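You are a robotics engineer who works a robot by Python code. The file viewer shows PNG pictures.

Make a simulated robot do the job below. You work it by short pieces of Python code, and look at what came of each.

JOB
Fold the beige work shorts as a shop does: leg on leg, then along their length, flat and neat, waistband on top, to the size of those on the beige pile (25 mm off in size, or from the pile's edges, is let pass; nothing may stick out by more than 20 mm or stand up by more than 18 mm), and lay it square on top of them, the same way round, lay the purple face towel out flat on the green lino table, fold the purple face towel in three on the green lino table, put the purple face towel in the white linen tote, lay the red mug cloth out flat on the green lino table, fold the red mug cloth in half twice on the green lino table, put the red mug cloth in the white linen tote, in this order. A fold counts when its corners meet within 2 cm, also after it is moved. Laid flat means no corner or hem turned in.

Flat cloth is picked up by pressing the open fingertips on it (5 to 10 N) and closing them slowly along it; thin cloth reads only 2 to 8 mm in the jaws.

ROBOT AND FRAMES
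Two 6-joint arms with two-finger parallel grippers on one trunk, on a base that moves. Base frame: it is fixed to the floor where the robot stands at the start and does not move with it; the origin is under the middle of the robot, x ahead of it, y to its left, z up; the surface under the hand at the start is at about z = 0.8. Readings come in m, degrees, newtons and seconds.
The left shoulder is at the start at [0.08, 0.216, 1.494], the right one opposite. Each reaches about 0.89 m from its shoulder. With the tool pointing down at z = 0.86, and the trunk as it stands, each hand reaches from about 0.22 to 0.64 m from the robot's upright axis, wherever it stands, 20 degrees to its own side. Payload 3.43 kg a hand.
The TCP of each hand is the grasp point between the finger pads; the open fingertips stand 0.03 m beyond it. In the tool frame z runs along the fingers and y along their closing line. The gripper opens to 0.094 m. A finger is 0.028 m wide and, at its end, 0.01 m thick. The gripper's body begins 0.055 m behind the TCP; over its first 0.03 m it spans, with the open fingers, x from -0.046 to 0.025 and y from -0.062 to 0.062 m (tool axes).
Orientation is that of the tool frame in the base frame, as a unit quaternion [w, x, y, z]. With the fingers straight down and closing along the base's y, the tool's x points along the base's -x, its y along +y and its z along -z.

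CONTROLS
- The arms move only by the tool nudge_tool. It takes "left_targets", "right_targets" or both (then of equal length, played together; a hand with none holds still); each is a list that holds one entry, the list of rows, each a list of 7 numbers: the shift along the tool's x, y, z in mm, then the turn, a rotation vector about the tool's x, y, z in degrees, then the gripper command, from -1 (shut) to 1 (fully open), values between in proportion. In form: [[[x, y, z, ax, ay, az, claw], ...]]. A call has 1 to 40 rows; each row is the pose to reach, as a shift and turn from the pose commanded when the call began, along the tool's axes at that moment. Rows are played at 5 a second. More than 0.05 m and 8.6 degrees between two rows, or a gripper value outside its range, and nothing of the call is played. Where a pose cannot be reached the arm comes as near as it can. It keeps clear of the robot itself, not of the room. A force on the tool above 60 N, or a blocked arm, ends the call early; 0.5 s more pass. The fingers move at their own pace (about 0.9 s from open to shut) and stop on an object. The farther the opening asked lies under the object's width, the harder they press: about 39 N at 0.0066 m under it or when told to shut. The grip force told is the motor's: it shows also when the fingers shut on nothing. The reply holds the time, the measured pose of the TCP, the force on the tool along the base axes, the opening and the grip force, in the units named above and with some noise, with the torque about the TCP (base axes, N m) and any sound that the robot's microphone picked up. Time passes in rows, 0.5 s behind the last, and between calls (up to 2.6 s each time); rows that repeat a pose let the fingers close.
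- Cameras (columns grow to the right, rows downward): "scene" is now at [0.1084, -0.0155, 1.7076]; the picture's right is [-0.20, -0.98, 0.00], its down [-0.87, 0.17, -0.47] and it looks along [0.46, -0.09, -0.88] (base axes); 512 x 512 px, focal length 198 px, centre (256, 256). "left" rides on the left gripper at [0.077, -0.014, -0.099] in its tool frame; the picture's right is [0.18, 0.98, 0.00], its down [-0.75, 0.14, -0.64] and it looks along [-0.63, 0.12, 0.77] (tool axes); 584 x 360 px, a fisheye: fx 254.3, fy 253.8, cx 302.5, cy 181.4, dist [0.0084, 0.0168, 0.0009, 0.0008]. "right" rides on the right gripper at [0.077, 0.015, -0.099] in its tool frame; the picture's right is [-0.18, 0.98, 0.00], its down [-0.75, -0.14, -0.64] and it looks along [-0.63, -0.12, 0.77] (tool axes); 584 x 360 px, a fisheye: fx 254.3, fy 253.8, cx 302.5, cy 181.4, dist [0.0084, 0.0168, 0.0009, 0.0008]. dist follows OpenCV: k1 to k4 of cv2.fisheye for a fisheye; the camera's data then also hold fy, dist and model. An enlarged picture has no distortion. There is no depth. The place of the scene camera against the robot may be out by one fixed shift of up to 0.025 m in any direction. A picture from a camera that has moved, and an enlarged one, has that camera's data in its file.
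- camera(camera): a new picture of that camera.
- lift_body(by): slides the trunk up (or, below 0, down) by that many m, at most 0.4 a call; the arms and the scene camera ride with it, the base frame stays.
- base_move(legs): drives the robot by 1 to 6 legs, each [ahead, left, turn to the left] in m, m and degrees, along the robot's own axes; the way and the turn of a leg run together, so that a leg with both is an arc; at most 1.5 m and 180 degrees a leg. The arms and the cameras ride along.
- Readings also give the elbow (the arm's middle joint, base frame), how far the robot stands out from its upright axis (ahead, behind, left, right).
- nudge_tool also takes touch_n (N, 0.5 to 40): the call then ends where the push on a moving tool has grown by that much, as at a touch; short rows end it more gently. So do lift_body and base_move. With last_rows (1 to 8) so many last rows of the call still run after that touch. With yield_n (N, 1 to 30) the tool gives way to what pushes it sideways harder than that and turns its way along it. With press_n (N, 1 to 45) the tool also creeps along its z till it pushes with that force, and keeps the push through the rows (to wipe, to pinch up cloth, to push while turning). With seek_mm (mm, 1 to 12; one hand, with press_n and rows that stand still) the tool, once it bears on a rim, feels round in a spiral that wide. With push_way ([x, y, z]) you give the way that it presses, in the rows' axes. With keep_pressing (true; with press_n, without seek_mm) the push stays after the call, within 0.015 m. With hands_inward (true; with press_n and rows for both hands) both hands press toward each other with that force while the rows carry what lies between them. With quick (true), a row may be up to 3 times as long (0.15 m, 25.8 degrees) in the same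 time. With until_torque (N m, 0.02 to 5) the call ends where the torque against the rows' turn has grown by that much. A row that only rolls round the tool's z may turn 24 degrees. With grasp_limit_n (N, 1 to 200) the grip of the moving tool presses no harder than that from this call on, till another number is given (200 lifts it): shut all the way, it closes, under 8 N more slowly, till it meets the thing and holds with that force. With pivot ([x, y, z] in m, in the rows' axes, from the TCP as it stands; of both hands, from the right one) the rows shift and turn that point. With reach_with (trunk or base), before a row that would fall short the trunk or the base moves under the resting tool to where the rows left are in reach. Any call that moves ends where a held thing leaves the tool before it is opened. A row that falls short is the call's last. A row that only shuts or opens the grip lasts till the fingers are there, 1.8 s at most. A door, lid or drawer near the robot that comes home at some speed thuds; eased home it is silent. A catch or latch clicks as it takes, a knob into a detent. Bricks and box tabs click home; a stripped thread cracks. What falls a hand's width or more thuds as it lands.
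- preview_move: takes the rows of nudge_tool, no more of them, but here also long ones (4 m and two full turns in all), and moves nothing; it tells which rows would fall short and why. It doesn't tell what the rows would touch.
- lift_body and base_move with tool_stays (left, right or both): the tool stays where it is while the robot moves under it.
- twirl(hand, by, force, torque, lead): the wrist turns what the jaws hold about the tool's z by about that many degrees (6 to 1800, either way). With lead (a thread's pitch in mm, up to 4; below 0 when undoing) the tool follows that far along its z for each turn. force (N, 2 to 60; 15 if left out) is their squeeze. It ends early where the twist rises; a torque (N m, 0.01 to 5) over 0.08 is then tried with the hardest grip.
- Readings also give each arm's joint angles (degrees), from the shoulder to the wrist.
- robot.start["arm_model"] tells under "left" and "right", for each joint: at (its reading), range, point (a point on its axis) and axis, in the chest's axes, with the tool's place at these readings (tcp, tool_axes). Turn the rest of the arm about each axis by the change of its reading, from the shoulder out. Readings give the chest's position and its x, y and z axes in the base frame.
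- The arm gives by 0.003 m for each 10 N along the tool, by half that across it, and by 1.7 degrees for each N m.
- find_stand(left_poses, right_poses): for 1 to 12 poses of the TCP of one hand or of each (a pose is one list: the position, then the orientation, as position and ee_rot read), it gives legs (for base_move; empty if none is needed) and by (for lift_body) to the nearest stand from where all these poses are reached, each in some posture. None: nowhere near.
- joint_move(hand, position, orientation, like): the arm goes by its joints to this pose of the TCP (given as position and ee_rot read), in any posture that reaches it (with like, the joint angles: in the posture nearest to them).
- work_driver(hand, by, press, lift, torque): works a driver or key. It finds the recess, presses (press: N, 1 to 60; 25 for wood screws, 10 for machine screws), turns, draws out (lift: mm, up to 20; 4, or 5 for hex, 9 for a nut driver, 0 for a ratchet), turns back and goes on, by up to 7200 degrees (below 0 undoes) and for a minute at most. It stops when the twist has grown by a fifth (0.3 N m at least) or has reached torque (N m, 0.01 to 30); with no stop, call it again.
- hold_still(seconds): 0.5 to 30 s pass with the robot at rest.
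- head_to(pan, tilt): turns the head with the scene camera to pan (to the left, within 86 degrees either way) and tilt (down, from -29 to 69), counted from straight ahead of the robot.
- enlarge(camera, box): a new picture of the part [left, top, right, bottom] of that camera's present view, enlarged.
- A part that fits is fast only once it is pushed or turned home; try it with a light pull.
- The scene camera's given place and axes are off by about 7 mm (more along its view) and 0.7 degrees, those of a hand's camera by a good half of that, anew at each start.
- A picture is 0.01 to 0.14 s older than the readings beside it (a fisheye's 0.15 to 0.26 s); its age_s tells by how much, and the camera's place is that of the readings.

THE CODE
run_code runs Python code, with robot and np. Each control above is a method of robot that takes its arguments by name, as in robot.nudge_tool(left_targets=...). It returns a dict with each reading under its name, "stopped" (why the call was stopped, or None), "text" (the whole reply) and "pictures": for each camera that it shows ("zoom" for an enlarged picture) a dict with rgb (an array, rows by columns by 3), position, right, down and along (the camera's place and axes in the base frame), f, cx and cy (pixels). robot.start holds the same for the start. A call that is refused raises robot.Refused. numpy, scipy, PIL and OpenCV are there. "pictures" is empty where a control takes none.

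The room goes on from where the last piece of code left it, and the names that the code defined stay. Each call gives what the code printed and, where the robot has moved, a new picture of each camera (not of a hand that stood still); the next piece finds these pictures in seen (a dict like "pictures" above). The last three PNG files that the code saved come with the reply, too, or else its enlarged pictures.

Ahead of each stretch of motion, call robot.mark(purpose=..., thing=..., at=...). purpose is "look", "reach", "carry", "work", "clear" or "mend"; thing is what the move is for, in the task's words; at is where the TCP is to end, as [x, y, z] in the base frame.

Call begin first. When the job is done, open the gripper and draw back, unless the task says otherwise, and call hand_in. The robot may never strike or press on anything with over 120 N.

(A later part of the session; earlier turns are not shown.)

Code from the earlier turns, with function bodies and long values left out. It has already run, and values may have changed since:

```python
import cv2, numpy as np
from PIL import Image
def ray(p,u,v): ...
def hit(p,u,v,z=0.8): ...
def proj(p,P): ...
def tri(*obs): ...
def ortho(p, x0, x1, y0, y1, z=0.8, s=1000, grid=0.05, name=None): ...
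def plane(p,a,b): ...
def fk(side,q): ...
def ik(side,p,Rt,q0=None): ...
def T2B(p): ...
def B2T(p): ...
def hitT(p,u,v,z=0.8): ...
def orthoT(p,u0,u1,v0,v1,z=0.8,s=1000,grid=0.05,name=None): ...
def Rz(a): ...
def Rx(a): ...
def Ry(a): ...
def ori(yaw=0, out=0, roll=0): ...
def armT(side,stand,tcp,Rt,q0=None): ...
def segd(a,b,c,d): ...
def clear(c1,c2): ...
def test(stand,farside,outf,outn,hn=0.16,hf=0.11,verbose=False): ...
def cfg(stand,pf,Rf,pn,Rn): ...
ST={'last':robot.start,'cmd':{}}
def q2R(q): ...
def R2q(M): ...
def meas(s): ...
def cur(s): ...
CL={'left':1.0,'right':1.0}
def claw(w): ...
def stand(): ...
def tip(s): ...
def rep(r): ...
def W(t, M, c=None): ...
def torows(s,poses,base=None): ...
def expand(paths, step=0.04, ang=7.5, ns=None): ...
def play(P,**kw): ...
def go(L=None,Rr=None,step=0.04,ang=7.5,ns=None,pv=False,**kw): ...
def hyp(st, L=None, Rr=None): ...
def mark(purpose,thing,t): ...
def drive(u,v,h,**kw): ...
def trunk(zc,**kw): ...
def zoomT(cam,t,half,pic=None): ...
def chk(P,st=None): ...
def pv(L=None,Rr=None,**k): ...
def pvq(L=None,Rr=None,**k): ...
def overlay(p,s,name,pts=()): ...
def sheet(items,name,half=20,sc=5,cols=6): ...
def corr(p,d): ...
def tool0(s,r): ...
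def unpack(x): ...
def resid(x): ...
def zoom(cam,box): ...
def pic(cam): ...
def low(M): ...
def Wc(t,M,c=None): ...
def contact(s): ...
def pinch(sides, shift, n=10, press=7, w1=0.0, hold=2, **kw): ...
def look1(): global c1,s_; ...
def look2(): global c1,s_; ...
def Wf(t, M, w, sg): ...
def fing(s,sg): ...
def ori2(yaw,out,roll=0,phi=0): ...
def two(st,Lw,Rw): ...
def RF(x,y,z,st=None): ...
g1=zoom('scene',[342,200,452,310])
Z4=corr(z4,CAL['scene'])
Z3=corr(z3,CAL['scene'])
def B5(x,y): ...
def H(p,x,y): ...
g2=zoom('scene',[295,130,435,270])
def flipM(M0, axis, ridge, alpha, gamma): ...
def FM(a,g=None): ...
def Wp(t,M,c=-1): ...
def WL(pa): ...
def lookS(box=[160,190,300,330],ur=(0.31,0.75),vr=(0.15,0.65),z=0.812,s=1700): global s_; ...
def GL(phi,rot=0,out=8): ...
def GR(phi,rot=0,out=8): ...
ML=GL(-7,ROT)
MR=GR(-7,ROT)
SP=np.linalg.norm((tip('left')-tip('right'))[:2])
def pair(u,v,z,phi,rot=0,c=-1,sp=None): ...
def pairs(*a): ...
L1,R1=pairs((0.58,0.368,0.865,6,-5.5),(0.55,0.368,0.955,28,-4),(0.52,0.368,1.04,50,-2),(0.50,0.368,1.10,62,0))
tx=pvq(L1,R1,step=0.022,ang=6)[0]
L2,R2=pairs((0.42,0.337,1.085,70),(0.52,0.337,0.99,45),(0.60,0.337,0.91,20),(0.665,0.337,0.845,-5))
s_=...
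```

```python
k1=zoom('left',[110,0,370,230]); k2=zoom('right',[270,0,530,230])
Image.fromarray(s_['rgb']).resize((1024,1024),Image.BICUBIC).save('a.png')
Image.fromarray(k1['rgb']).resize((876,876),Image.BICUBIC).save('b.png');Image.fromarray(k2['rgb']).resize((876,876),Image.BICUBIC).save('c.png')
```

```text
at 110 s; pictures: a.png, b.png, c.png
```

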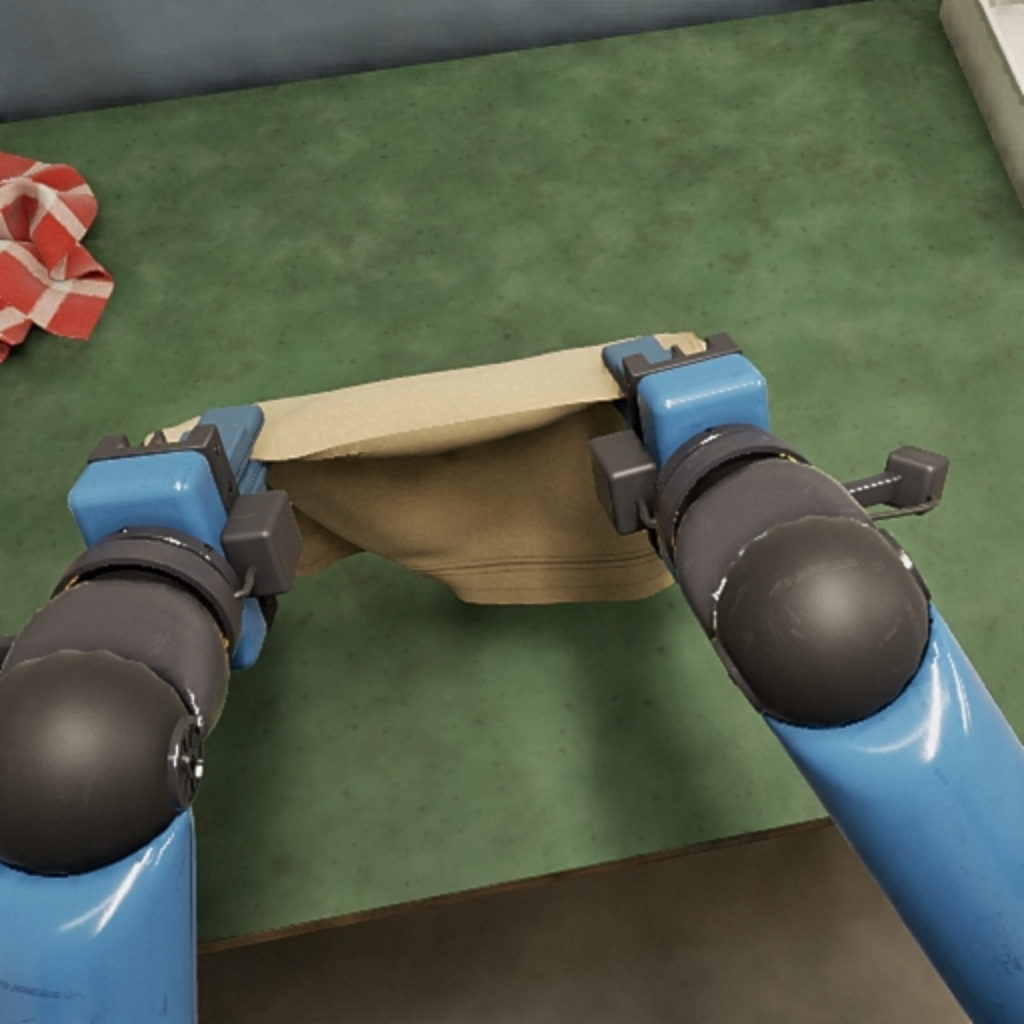

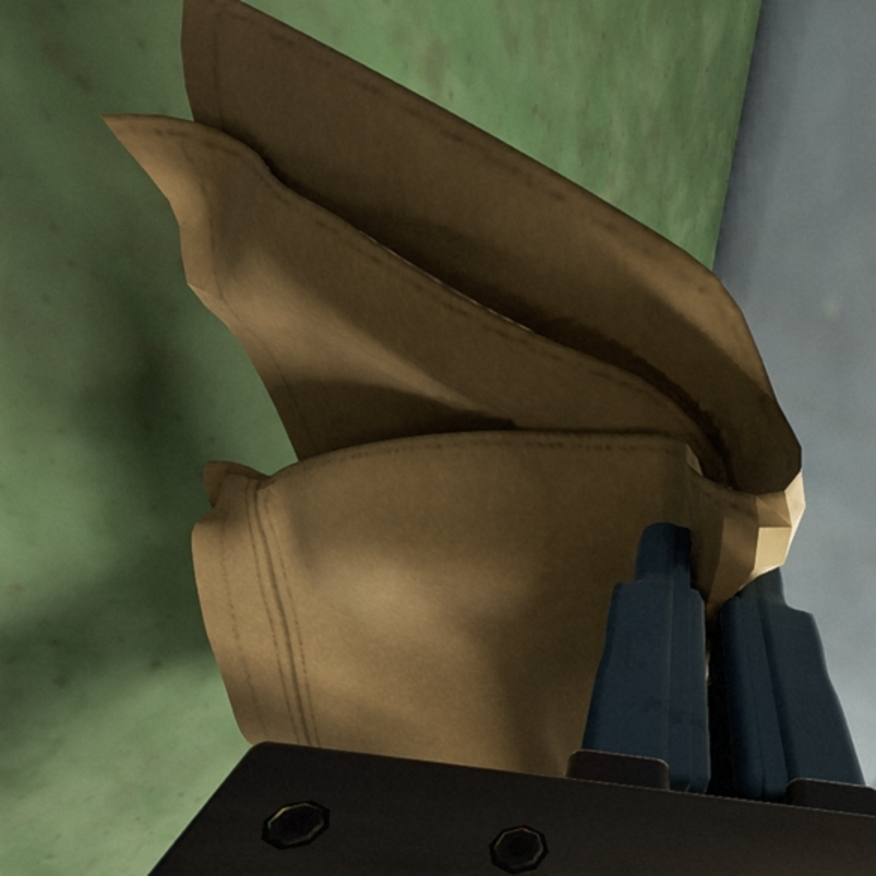

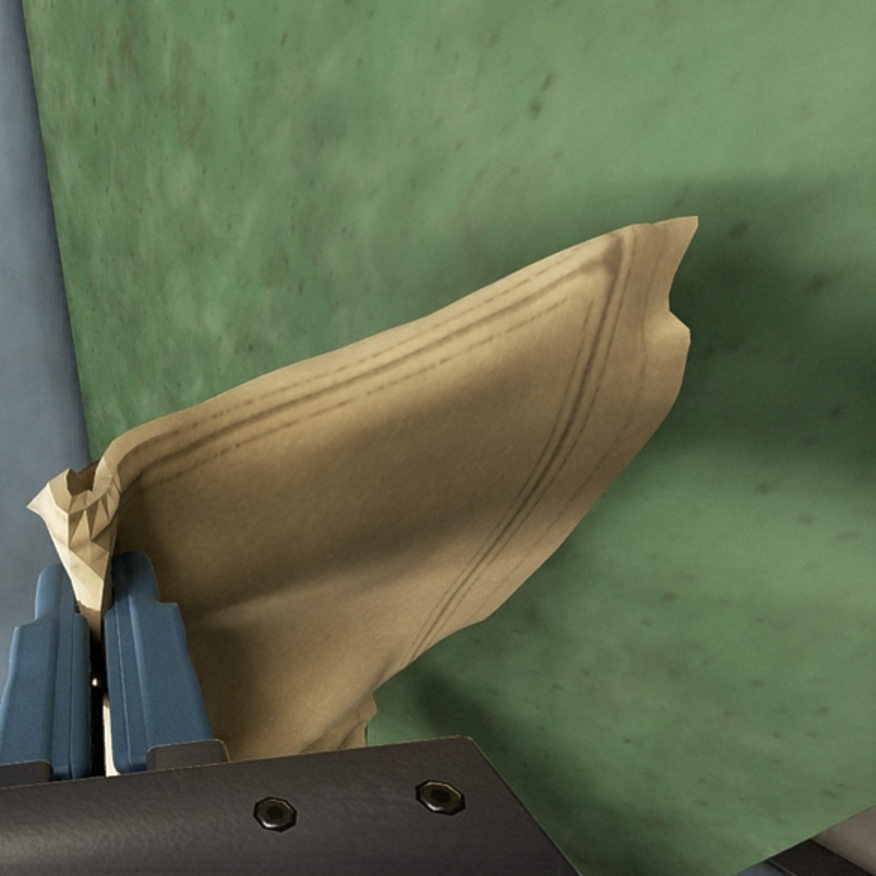

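```python
def T15(p,x,y): return (p,x/1.5-0.17,y/1.5-0.17)
print(B2T(tri(H(s_,467,603),T15(k1,193,527))),B2T(tri(H(s_,467,603),T15(k2,490,620))),B2T(tri(H(s_,672,585),T15(k2,697,217))),B2T(tri(H(s_,650,598),T15(k2,690,335))))
print(B2T(tri(H(s_,700,338),T15(k2,68,470))), B2T(tri(H(s_,145,440),T15(k1,800,455))))
mark('carry','beige work shorts',(0.44,-0.225,1.11))
drive(-0.045,-0.33,0)
print(tip('left'),tip('right'))
s_=zoom('scene',[150,160,320,330]); Image.fromarray(s_['rgb']).resize((1024,1024),Image.BICUBIC).save('a.png')
k1=zoom('left',[20,0,370,230]); k2=zoom('right',[270,0,580,230])
Image.fromarray(k1['rgb']).resize((876,876),Image.BICUBIC).save('b.png');Image.fromarray(k2['rgb']).resize((876,876),Image.BICUBIC).save('c.png')
```

```text
[0.4907 0.3861 0.8846] [0.4823 0.3838 0.8969] [0.5139 0.2467 0.8094] [0.4798 0.2675 0.8629]
[0.5061 0.2319 1.0979] [0.4982 0.5058 1.1111]
t 114.6 stopped: None | stand [-0.048 -0.326 -0.437  1.41 ]
  left tip [ 0.4394 -0.2018  1.0968] F [-0.9 -1.8 -1.8] w 0.0079 g 26.0 q [-15.4, -17.0, 0.0, 142.5, -6.4, -63.9, -79.9]
  right tip [ 0.4358 -0.3964  1.0963] F [ 1.9  1.4 -1.7] w 0.0083 g 32.1 q [-30.2, -13.3, 0.0, 139.4, -20.2, -67.0, -67.8]
[ 0.4394 -0.2018  1.0968] [ 0.4358 -0.3964  1.0963]
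at 115 s; pictures: scene, right, left, a.png, b.png, c.png
```

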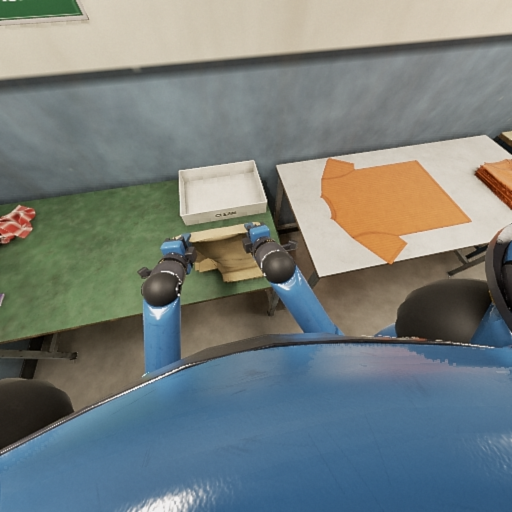

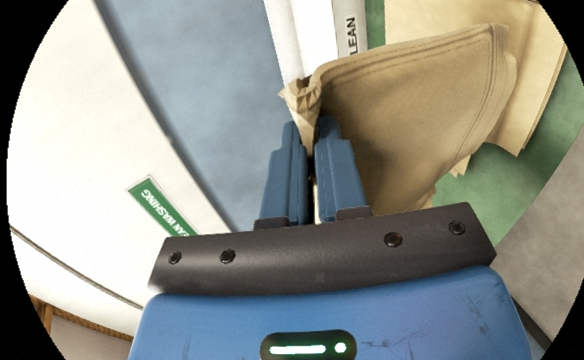

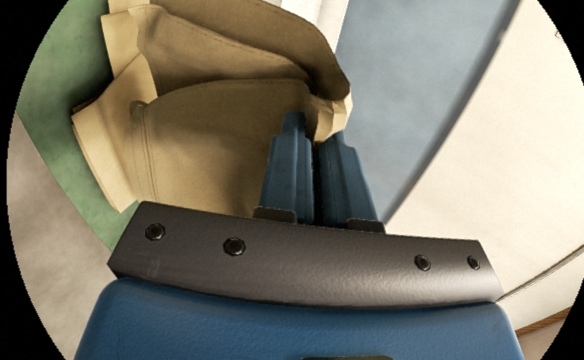

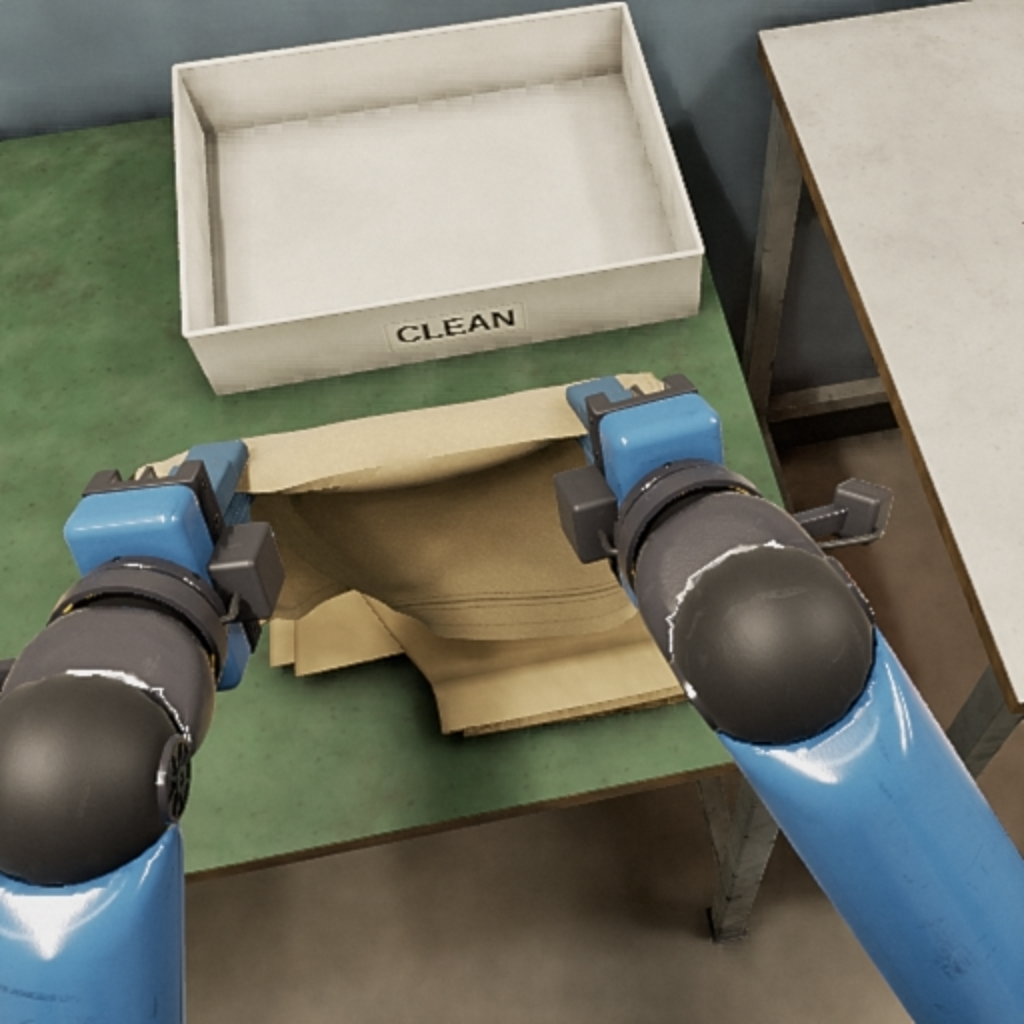

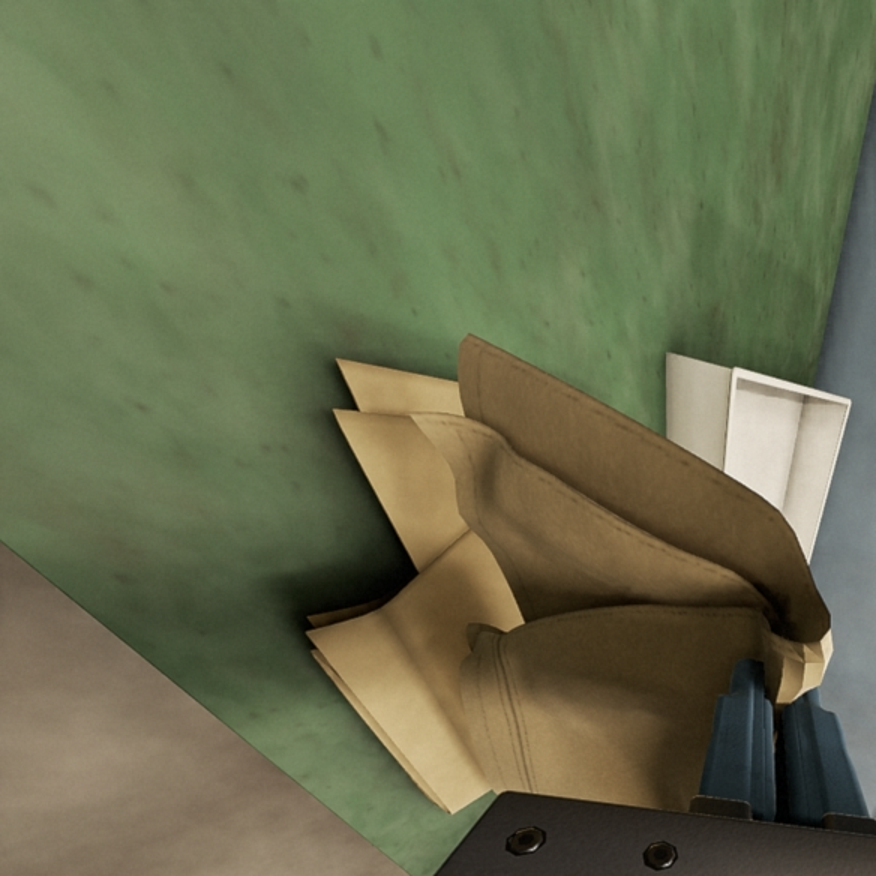

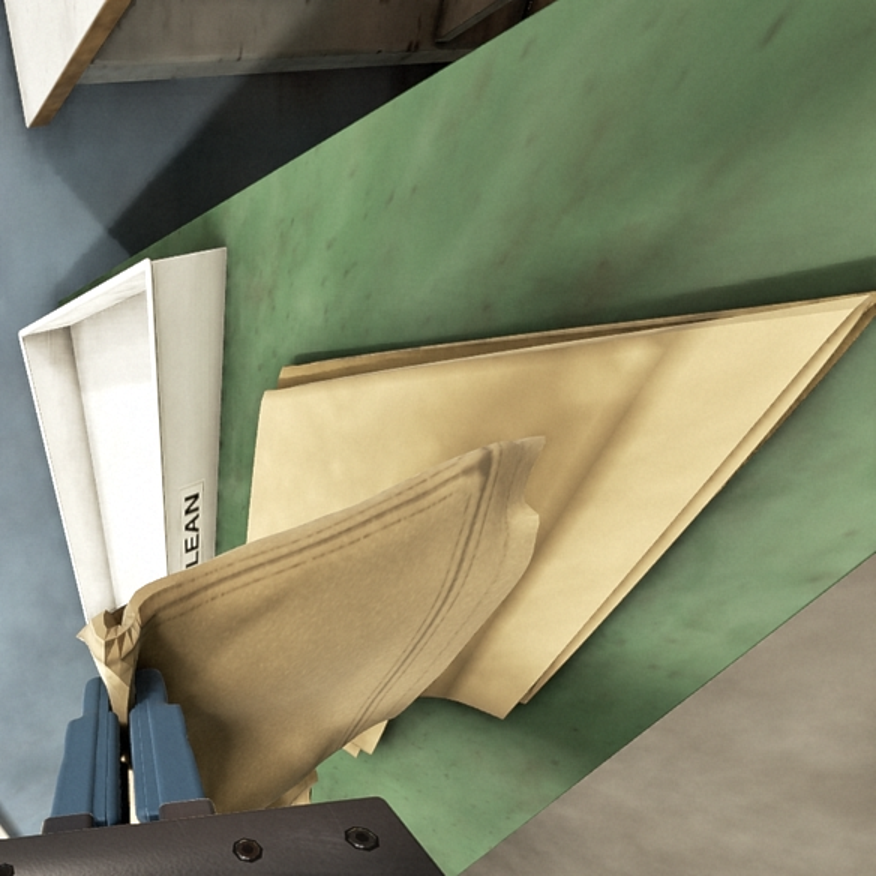

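```python
def TT(*o):
    P_=tri(*o); return B2T(P_),[(proj(p,P_)-[u,v]).round(1).tolist() for p,u,v in o]
print('pWaistL',TT(H(s_,442,733),T15(k1,304,632),T15(k2,503,718),H(g1,554,795)))
print('pHemLow',TT(H(s_,271,667),T15(k1,335,358),H(g1,191,677),B5(729,634)))
print('pHemUp',TT(H(s_,297,676),T15(k1,332,408),H(g1,249,693),B5(655,582)))
print('pWaistR',TT(T15(k2,868,293),H(g1,981,705),(Z3,378,497)))
print('pFarR',TT(T15(k2,262,392),H(g1,618,202),B5(115,972),H(Z4,802,219)))
print('tote',TT(H(s_,184,334),T15(k1,734,367),H(g2,283,595)),TT(H(s_,703,251),T15(k2,150,260),H(g2,930,488)),TT(H(s_,172,67),T15(k1,851,399)),TT(H(s_,626,4),T15(k2,20,333)))
print('my waist L',TT(H(s_,442,640),T15(k1,462,680)),TT(T15(k1,470,625),T15(k2,317,770)))
for z in (0.85,0.86,0.87): print(z,hitT(*T15(k2,545,436),z),hitT(*T15(k2,538,530),z),hitT(*H(s_,600,633),z))
for z in (0.88,0.90,0.92): print(z,'hems',hitT(*T15(k1,470,335),z),hitT(*T15(k1,410,415),z))
```

```text
pWaistL (array([ 0.3784, -0.2657,  0.8246]), [[0.2, 0.6], [-0.6, 0.6], [0.3, 0.4], [-1.4, -2.3]])
pHemLow (array([ 0.4597, -0.1495,  0.8191]), [[-0.2, 0.9], [-1.5, -0.2], [-1.0, -1.5], [-1.0, 0.4]])
pHemUp (array([ 0.4469, -0.1679,  0.822 ]), [[-0.4, 0.8], [-1.3, 0.5], [-1.1, -1.7], [-0.7, 0.3]])
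pWaistR (array([ 0.3764, -0.4595,  0.8253]), [[-0.1, 2.0], [-2.3, -3.8], [0.9, 2.4]])
pFarR (array([ 0.6379, -0.4531,  0.8335]), [[2.3, -0.6], [0.4, -2.2], [-1.8, -0.7], [-1.8, -1.6]])
tote (array([ 0.732 , -0.1207,  0.8803]), [[0.2, 1.7], [1.0, 1.2], [-0.7, -1.1]]) (array([ 0.7229, -0.5396,  0.8811]), [[-1.4, 1.2], [-0.0, -3.0], [0.7, -1.6]]) (array([ 1.0573, -0.1243,  0.8772]), [[0.1, 0.0], [0.1, -0.1]]) (array([ 1.0297, -0.5422,  0.8884]), [[-1.9, 0.9], [-1.3, -2.6]])
my waist L (array([ 0.4157, -0.2821,  0.897 ]), [[-0.1, -0.1], [-0.1, -0.0]]) (array([ 0.4281, -0.233 ,  0.9323]), [[12.2, -1.0], [6.9, 2.5]])
0.85 [ 0.4341 -0.4288  0.85  ] [ 0.4155 -0.3909  0.85  ] [ 0.4188 -0.3896  0.85  ]
0.86 [ 0.4304 -0.4309  0.86  ] [ 0.4125 -0.3942  0.86  ] [ 0.4141 -0.3889  0.86  ]
0.87 [ 0.4268 -0.433   0.87  ] [ 0.4095 -0.3976  0.87  ] [ 0.4094 -0.3883  0.87  ]
0.88 hems [ 0.4956 -0.1296  0.88  ] [ 0.4554 -0.1591  0.88  ]
0.9 hems [ 0.483  -0.1284  0.9   ] [ 0.4459 -0.1557  0.9   ]
0.92 hems [ 0.4705 -0.1272  0.92  ] [ 0.4365 -0.1522  0.92  ]
at 115 s; pictures: none, as the robot has not moved
```

```python
VC=-0.324
L1,R1=pairs((0.375,VC,1.088,68),(0.378,VC,1.062,66))
tx=pvq(L1,R1,step=0.014,ang=6)[0]; print(tx)
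def look3():
    global s_,k1,k2
    s_=zoom('scene',[165,195,295,325]); Image.fromarray(s_['rgb']).resize((1024,1024),Image.BICUBIC).save('a.png')
    k1=zoom('left',[20,0,370,230]); k2=zoom('right',[270,0,580,230])
    Image.fromarray(k1['rgb']).resize((876,876),Image.BICUBIC).save('b.png');Image.fromarray(k2['rgb']).resize((876,876),Image.BICUBIC).save('c.png')
if tx.startswith('every'):
    mark('carry','beige work shorts',L1[-1][0]); go(L1,R1,step=0.014,ang=6); look3()
```

```text
every row is in reach
t 117.9 stopped: None | stand [-0.049 -0.325 -0.432  1.41 ]
  left tip [ 0.3777 -0.2257  1.0619] F [-1.8 -2.8 -1.3] w 0.0079 g 26.2 q [-31.4, -31.1, 0.0, 141.3, -28.2, -49.2, -57.5]
  right tip [ 0.3793 -0.4207  1.0619] F [ 1.4  2.2 -2.3] w 0.0083 g 32.3 q [-33.1, -29.5, 0.0, 140.7, -28.5, -50.7, -57.4]
   left joints allow a turn about the tool's z of: [110.0, -230.0] / right joints allow a turn about the tool's z of: [230.0, -110.0]
at 119 s; pictures: scene, right, left, a.png, b.png, c.png
```

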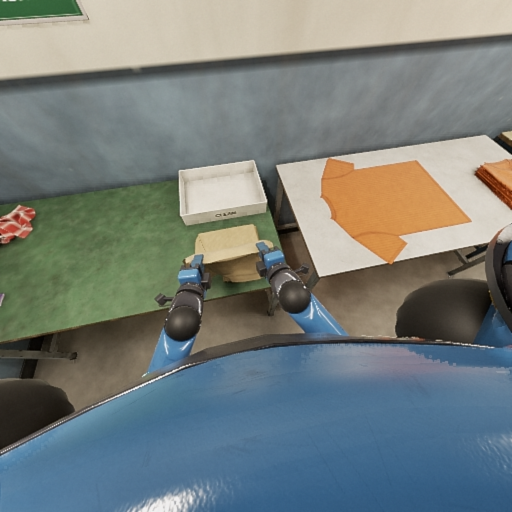

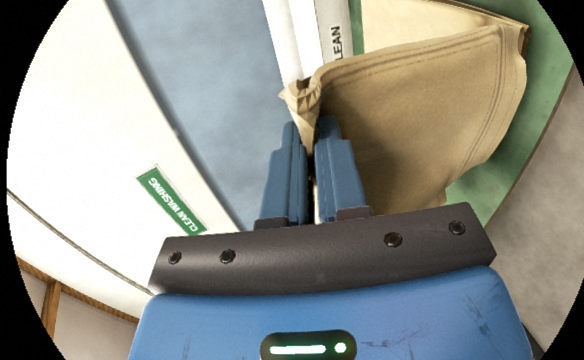

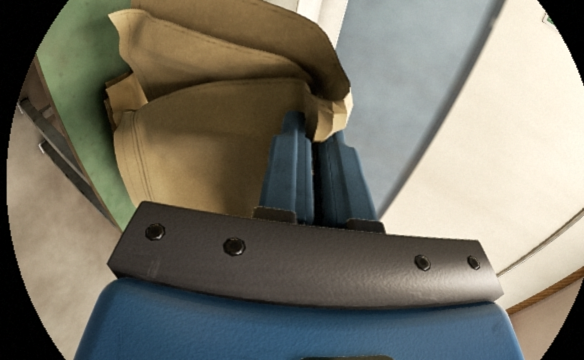

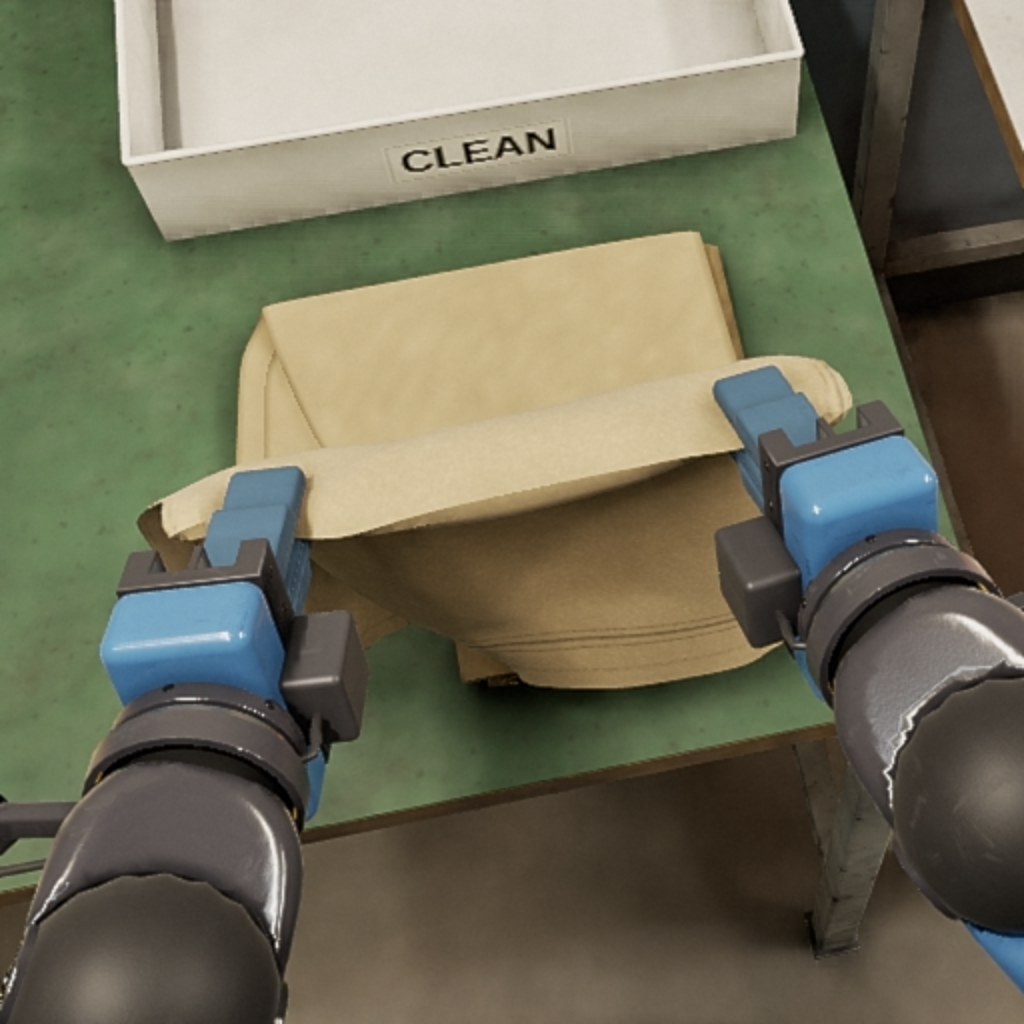

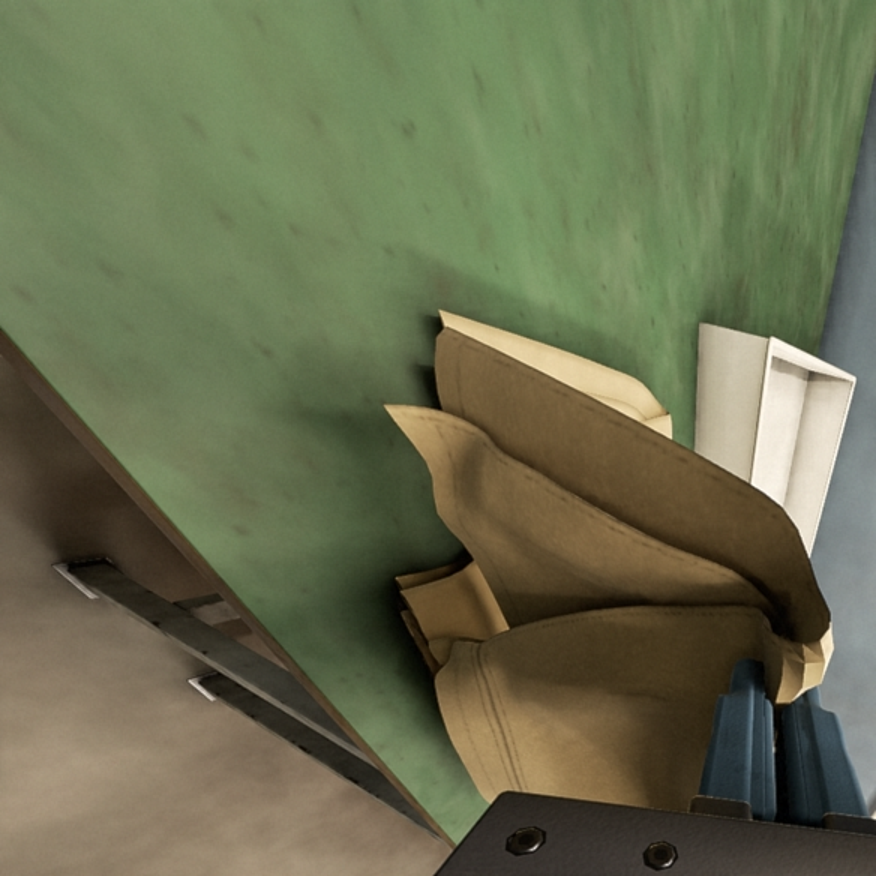

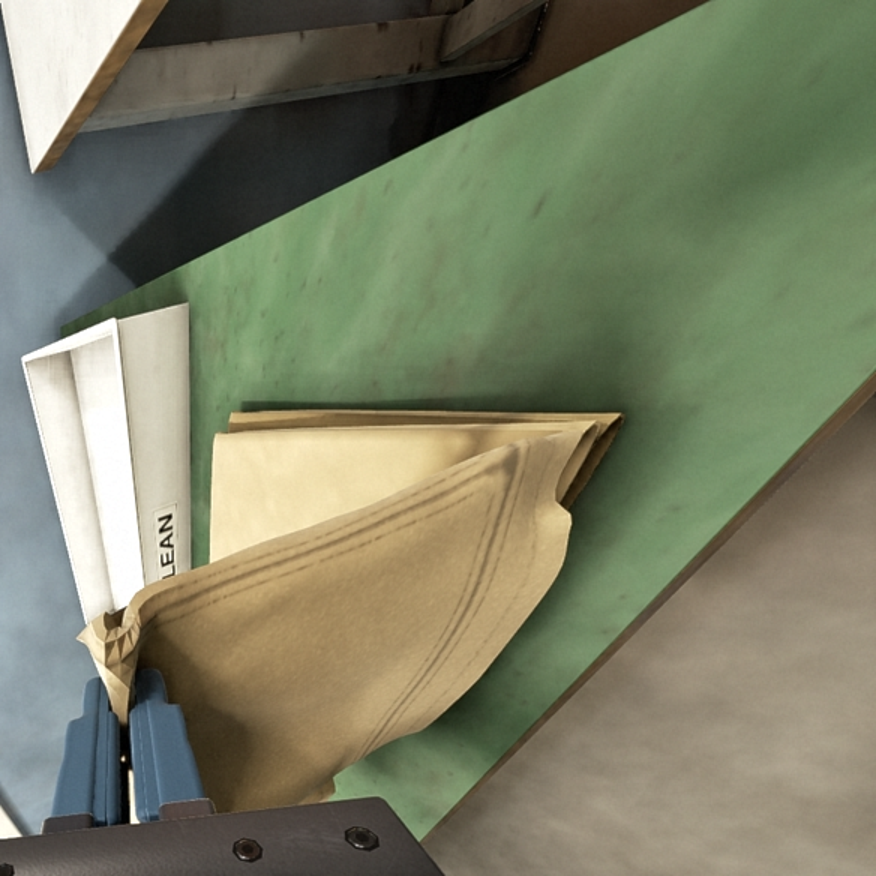

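```python
L1,R1=pairs((0.425,VC,1.036,58),(0.485,VC,0.985,44))
tx=pvq(L1,R1,step=0.014,ang=6)[0]; print(tx)
if tx.startswith('every'):
    mark('carry','beige work shorts',L1[-1][0]); go(L1,R1,step=0.014,ang=6); look3()
```

```text
every row is in reach
t 122.5 stopped: None | stand [-0.048 -0.325 -0.432  1.41 ]
  left tip [ 0.4861 -0.2262  0.9839] F [-2.6 -0.8  0. ] w 0.0079 g 25.5 q [-15.5, -5.8, 0.0, 121.6, -3.4, -71.2, -77.7]
  right tip [ 0.4869 -0.421   0.9851] F [ 2.4  2.5 -1.2] w 0.0083 g 31.4 q [-17.0, -5.0, 0.0, 121.0, -3.9, -71.2, -77.0]
   left joints allow a turn about the tool's z of: [90.0, -250.0] / right joints allow a turn about the tool's z of: [250.0, -90.0]
at 123 s; pictures: scene, right, left, a.png, b.png, c.png
```

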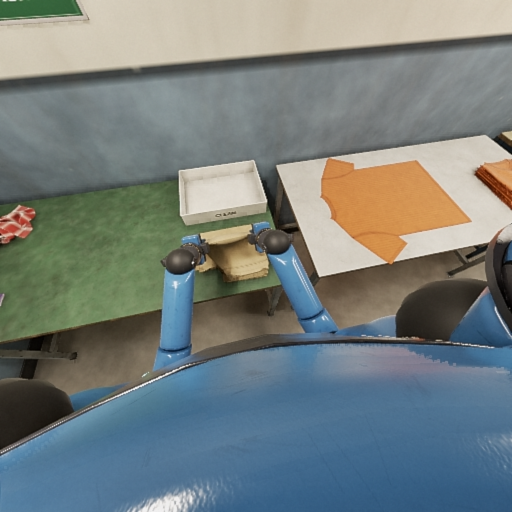

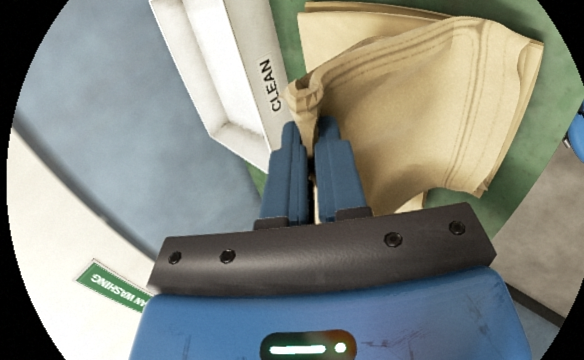

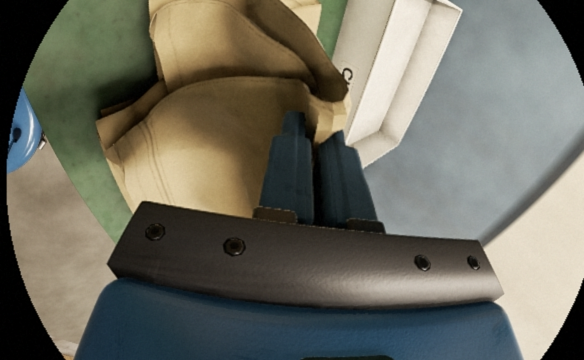

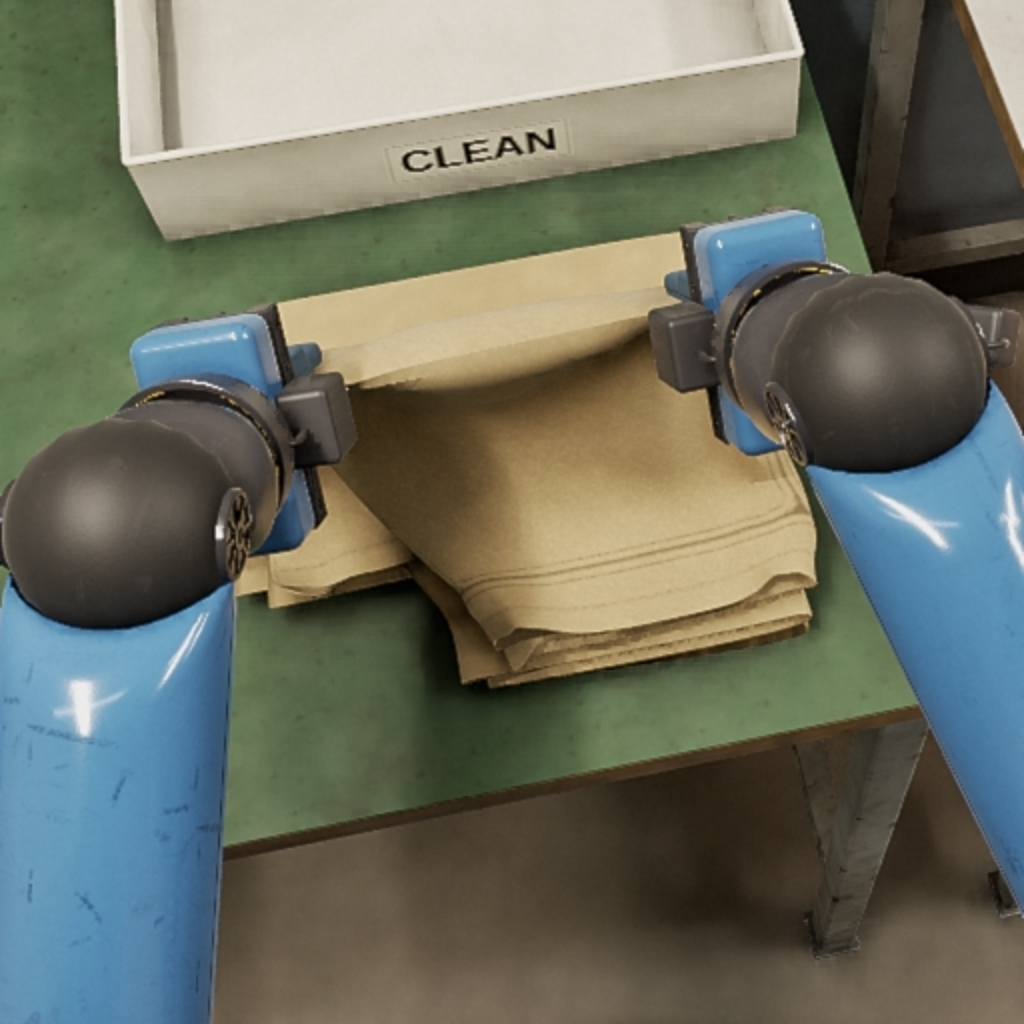

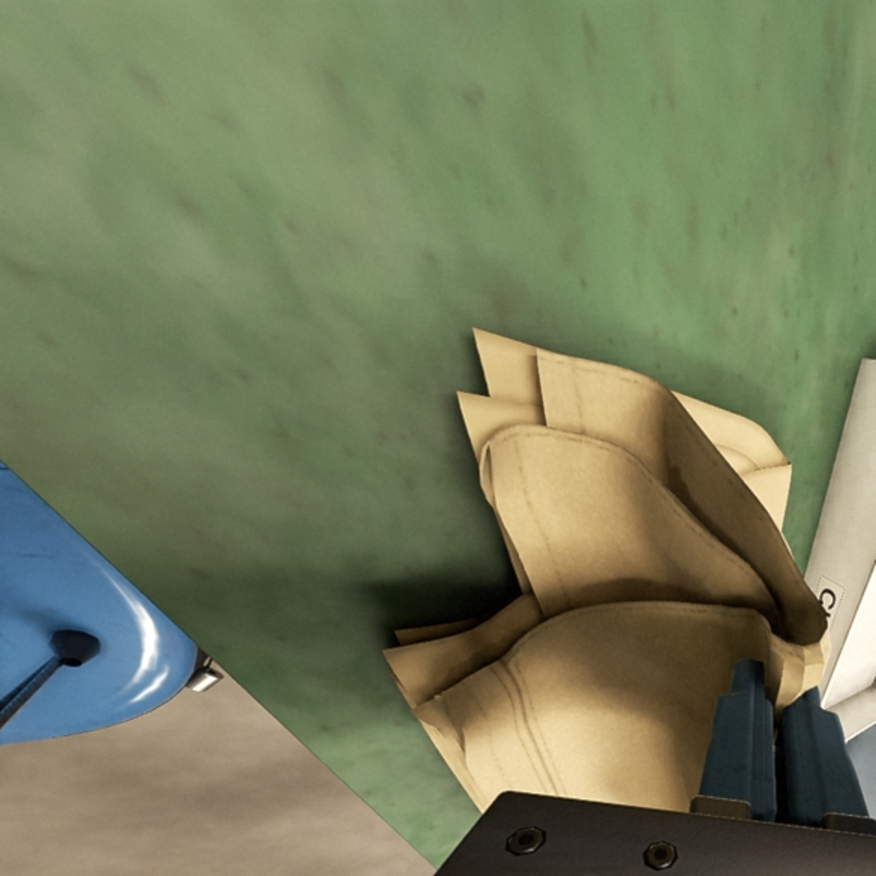

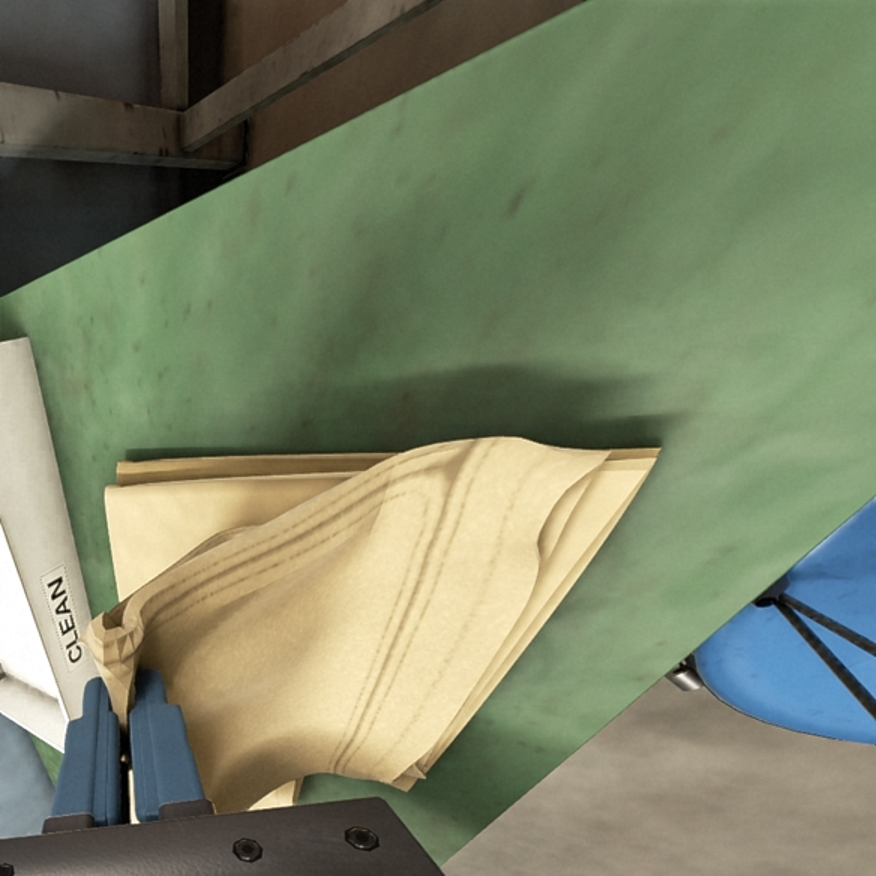

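```python
VC=-0.319
L1,R1=pairs((0.524,-0.322,0.93,30),(0.568,VC,0.882,13),(0.602,VC,0.846,-4))
tx=pvq(L1,R1,step=0.014,ang=6)[0]; print(tx)
if tx.startswith('every'):
    mark('carry','beige work shorts',L1[-1][0]); go(L1,R1,step=0.014,ang=6); look3()
    orthoT(s_,0.33,0.72,-0.53,-0.1,0.836,s=2000,grid=0.02,name='a.png')
```

```text
every row is in reach
t 126.2 stopped: None | stand [-0.051 -0.326 -0.444  1.41 ]
  left tip [ 0.6023 -0.2212  0.849 ] F [-0.5 -3.   4.1] w 0.0079 g 25.5 q [-7.0, 47.8, 0.0, 27.8, 9.0, -78.7, -84.2]
  right tip [ 0.6029 -0.4159  0.8505] F [-3.   0.4  7.8] w 0.0083 g 31.9 q [-9.3, 52.2, 0.0, 19.3, 9.0, -74.5, -83.6]
   left joints allow a turn about the tool's z of: [80.0, -250.0] / right joints allow a turn about the tool's z of: [250.0, -80.0]
at 126 s; pictures: scene, right, left, b.png, c.png, a.png
```

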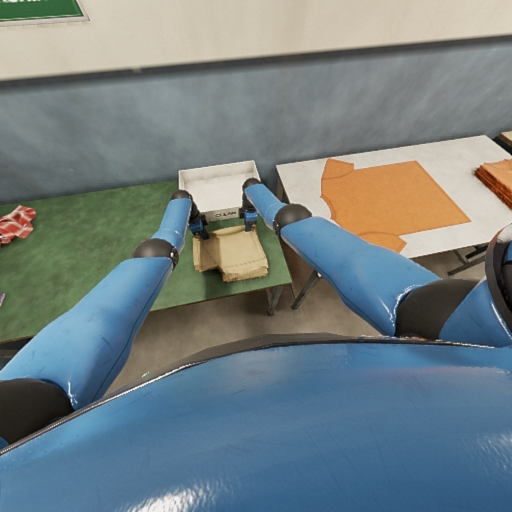

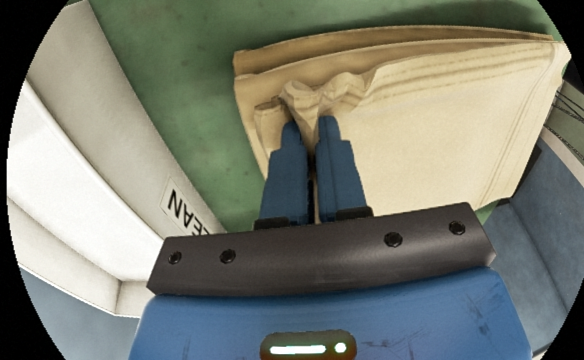

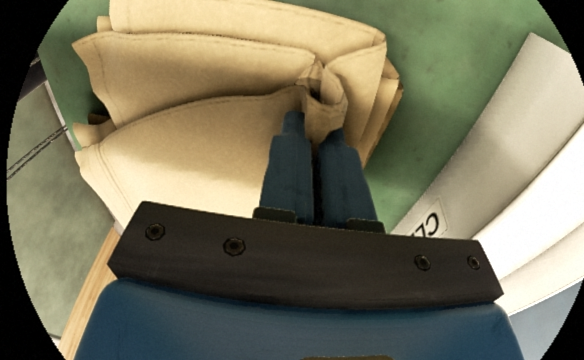

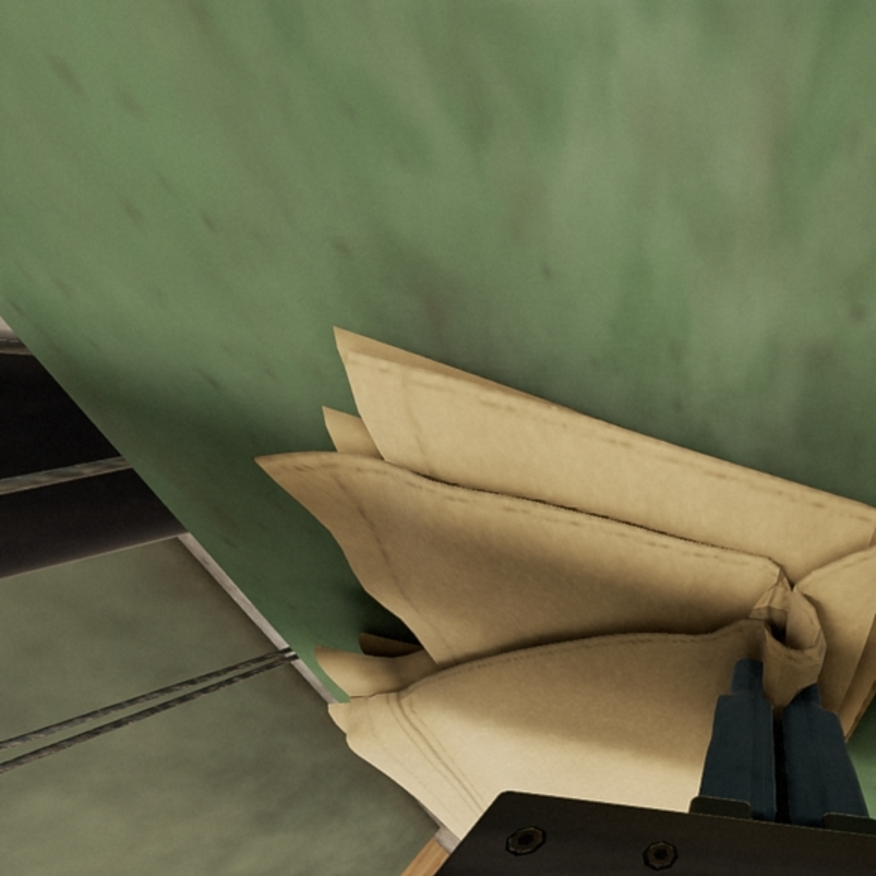

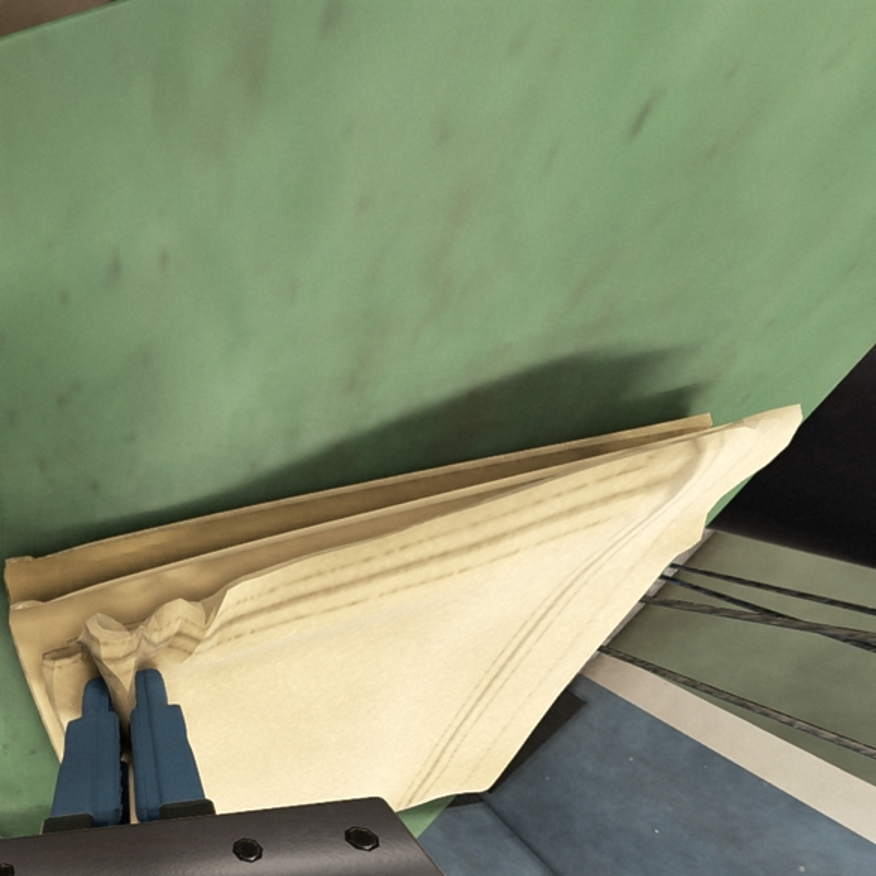

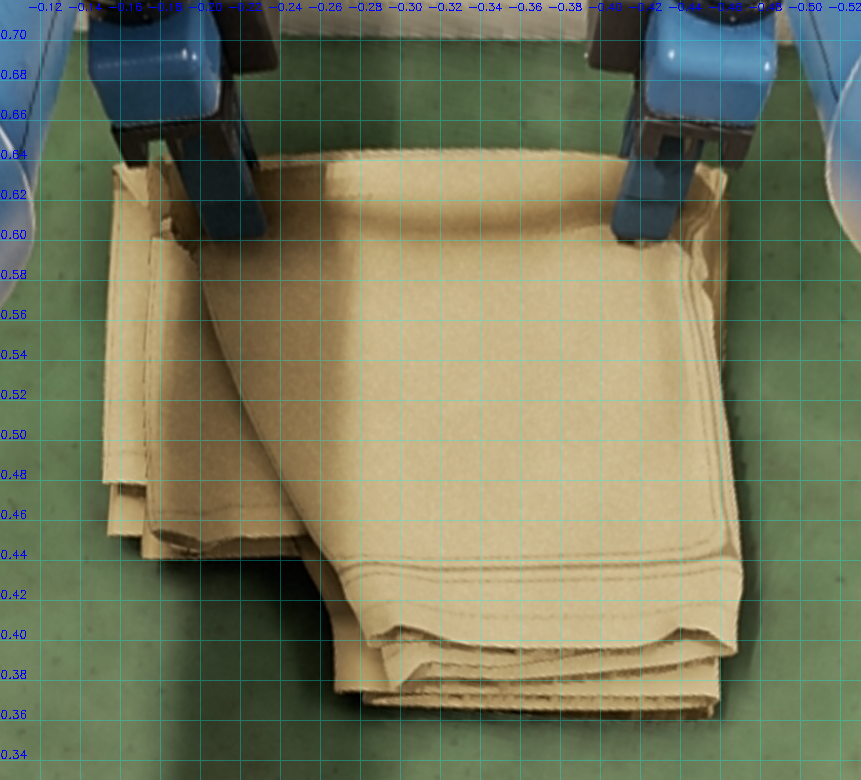

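```python
L1,R1=pairs((0.628,VC,0.858,8,0,claw(0.066)),(0.63,VC,0.915,14,0,claw(0.066)))
tx=pvq(L1,R1,ns=[5,3])[0]; print(tx)
if tx.startswith('every'):
    mark('clear','beige work shorts',L1[-1][0]); go(L1,R1,ns=[5,3]); look3()
    orthoT(s_,0.33,0.72,-0.53,-0.1,0.836,s=2000,grid=0.02,name='a.png')
```

```text
every row is in reach
t 128.4 stopped: None | stand [-0.049 -0.326 -0.432  1.41 ]
  left tip [ 0.6305 -0.2209  0.9146] F [ 0.2  0.5 -0.7] w 0.066 g 0.0 q [-7.7, 32.7, 0.0, 66.7, 6.1, -84.3, -82.5]
  right tip [ 0.63   -0.4167  0.9105] F [ 0.6  1.3 -1.1] w 0.066 g 0.1 q [-10.2, 33.9, 0.0, 64.0, 5.4, -82.9, -81.0]
   left joints allow a turn about the tool's z of: [90.0, -250.0] / right joints allow a turn about the tool's z of: [250.0, -90.0]
at 128 s; pictures: scene, right, left, b.png, c.png, a.png
```

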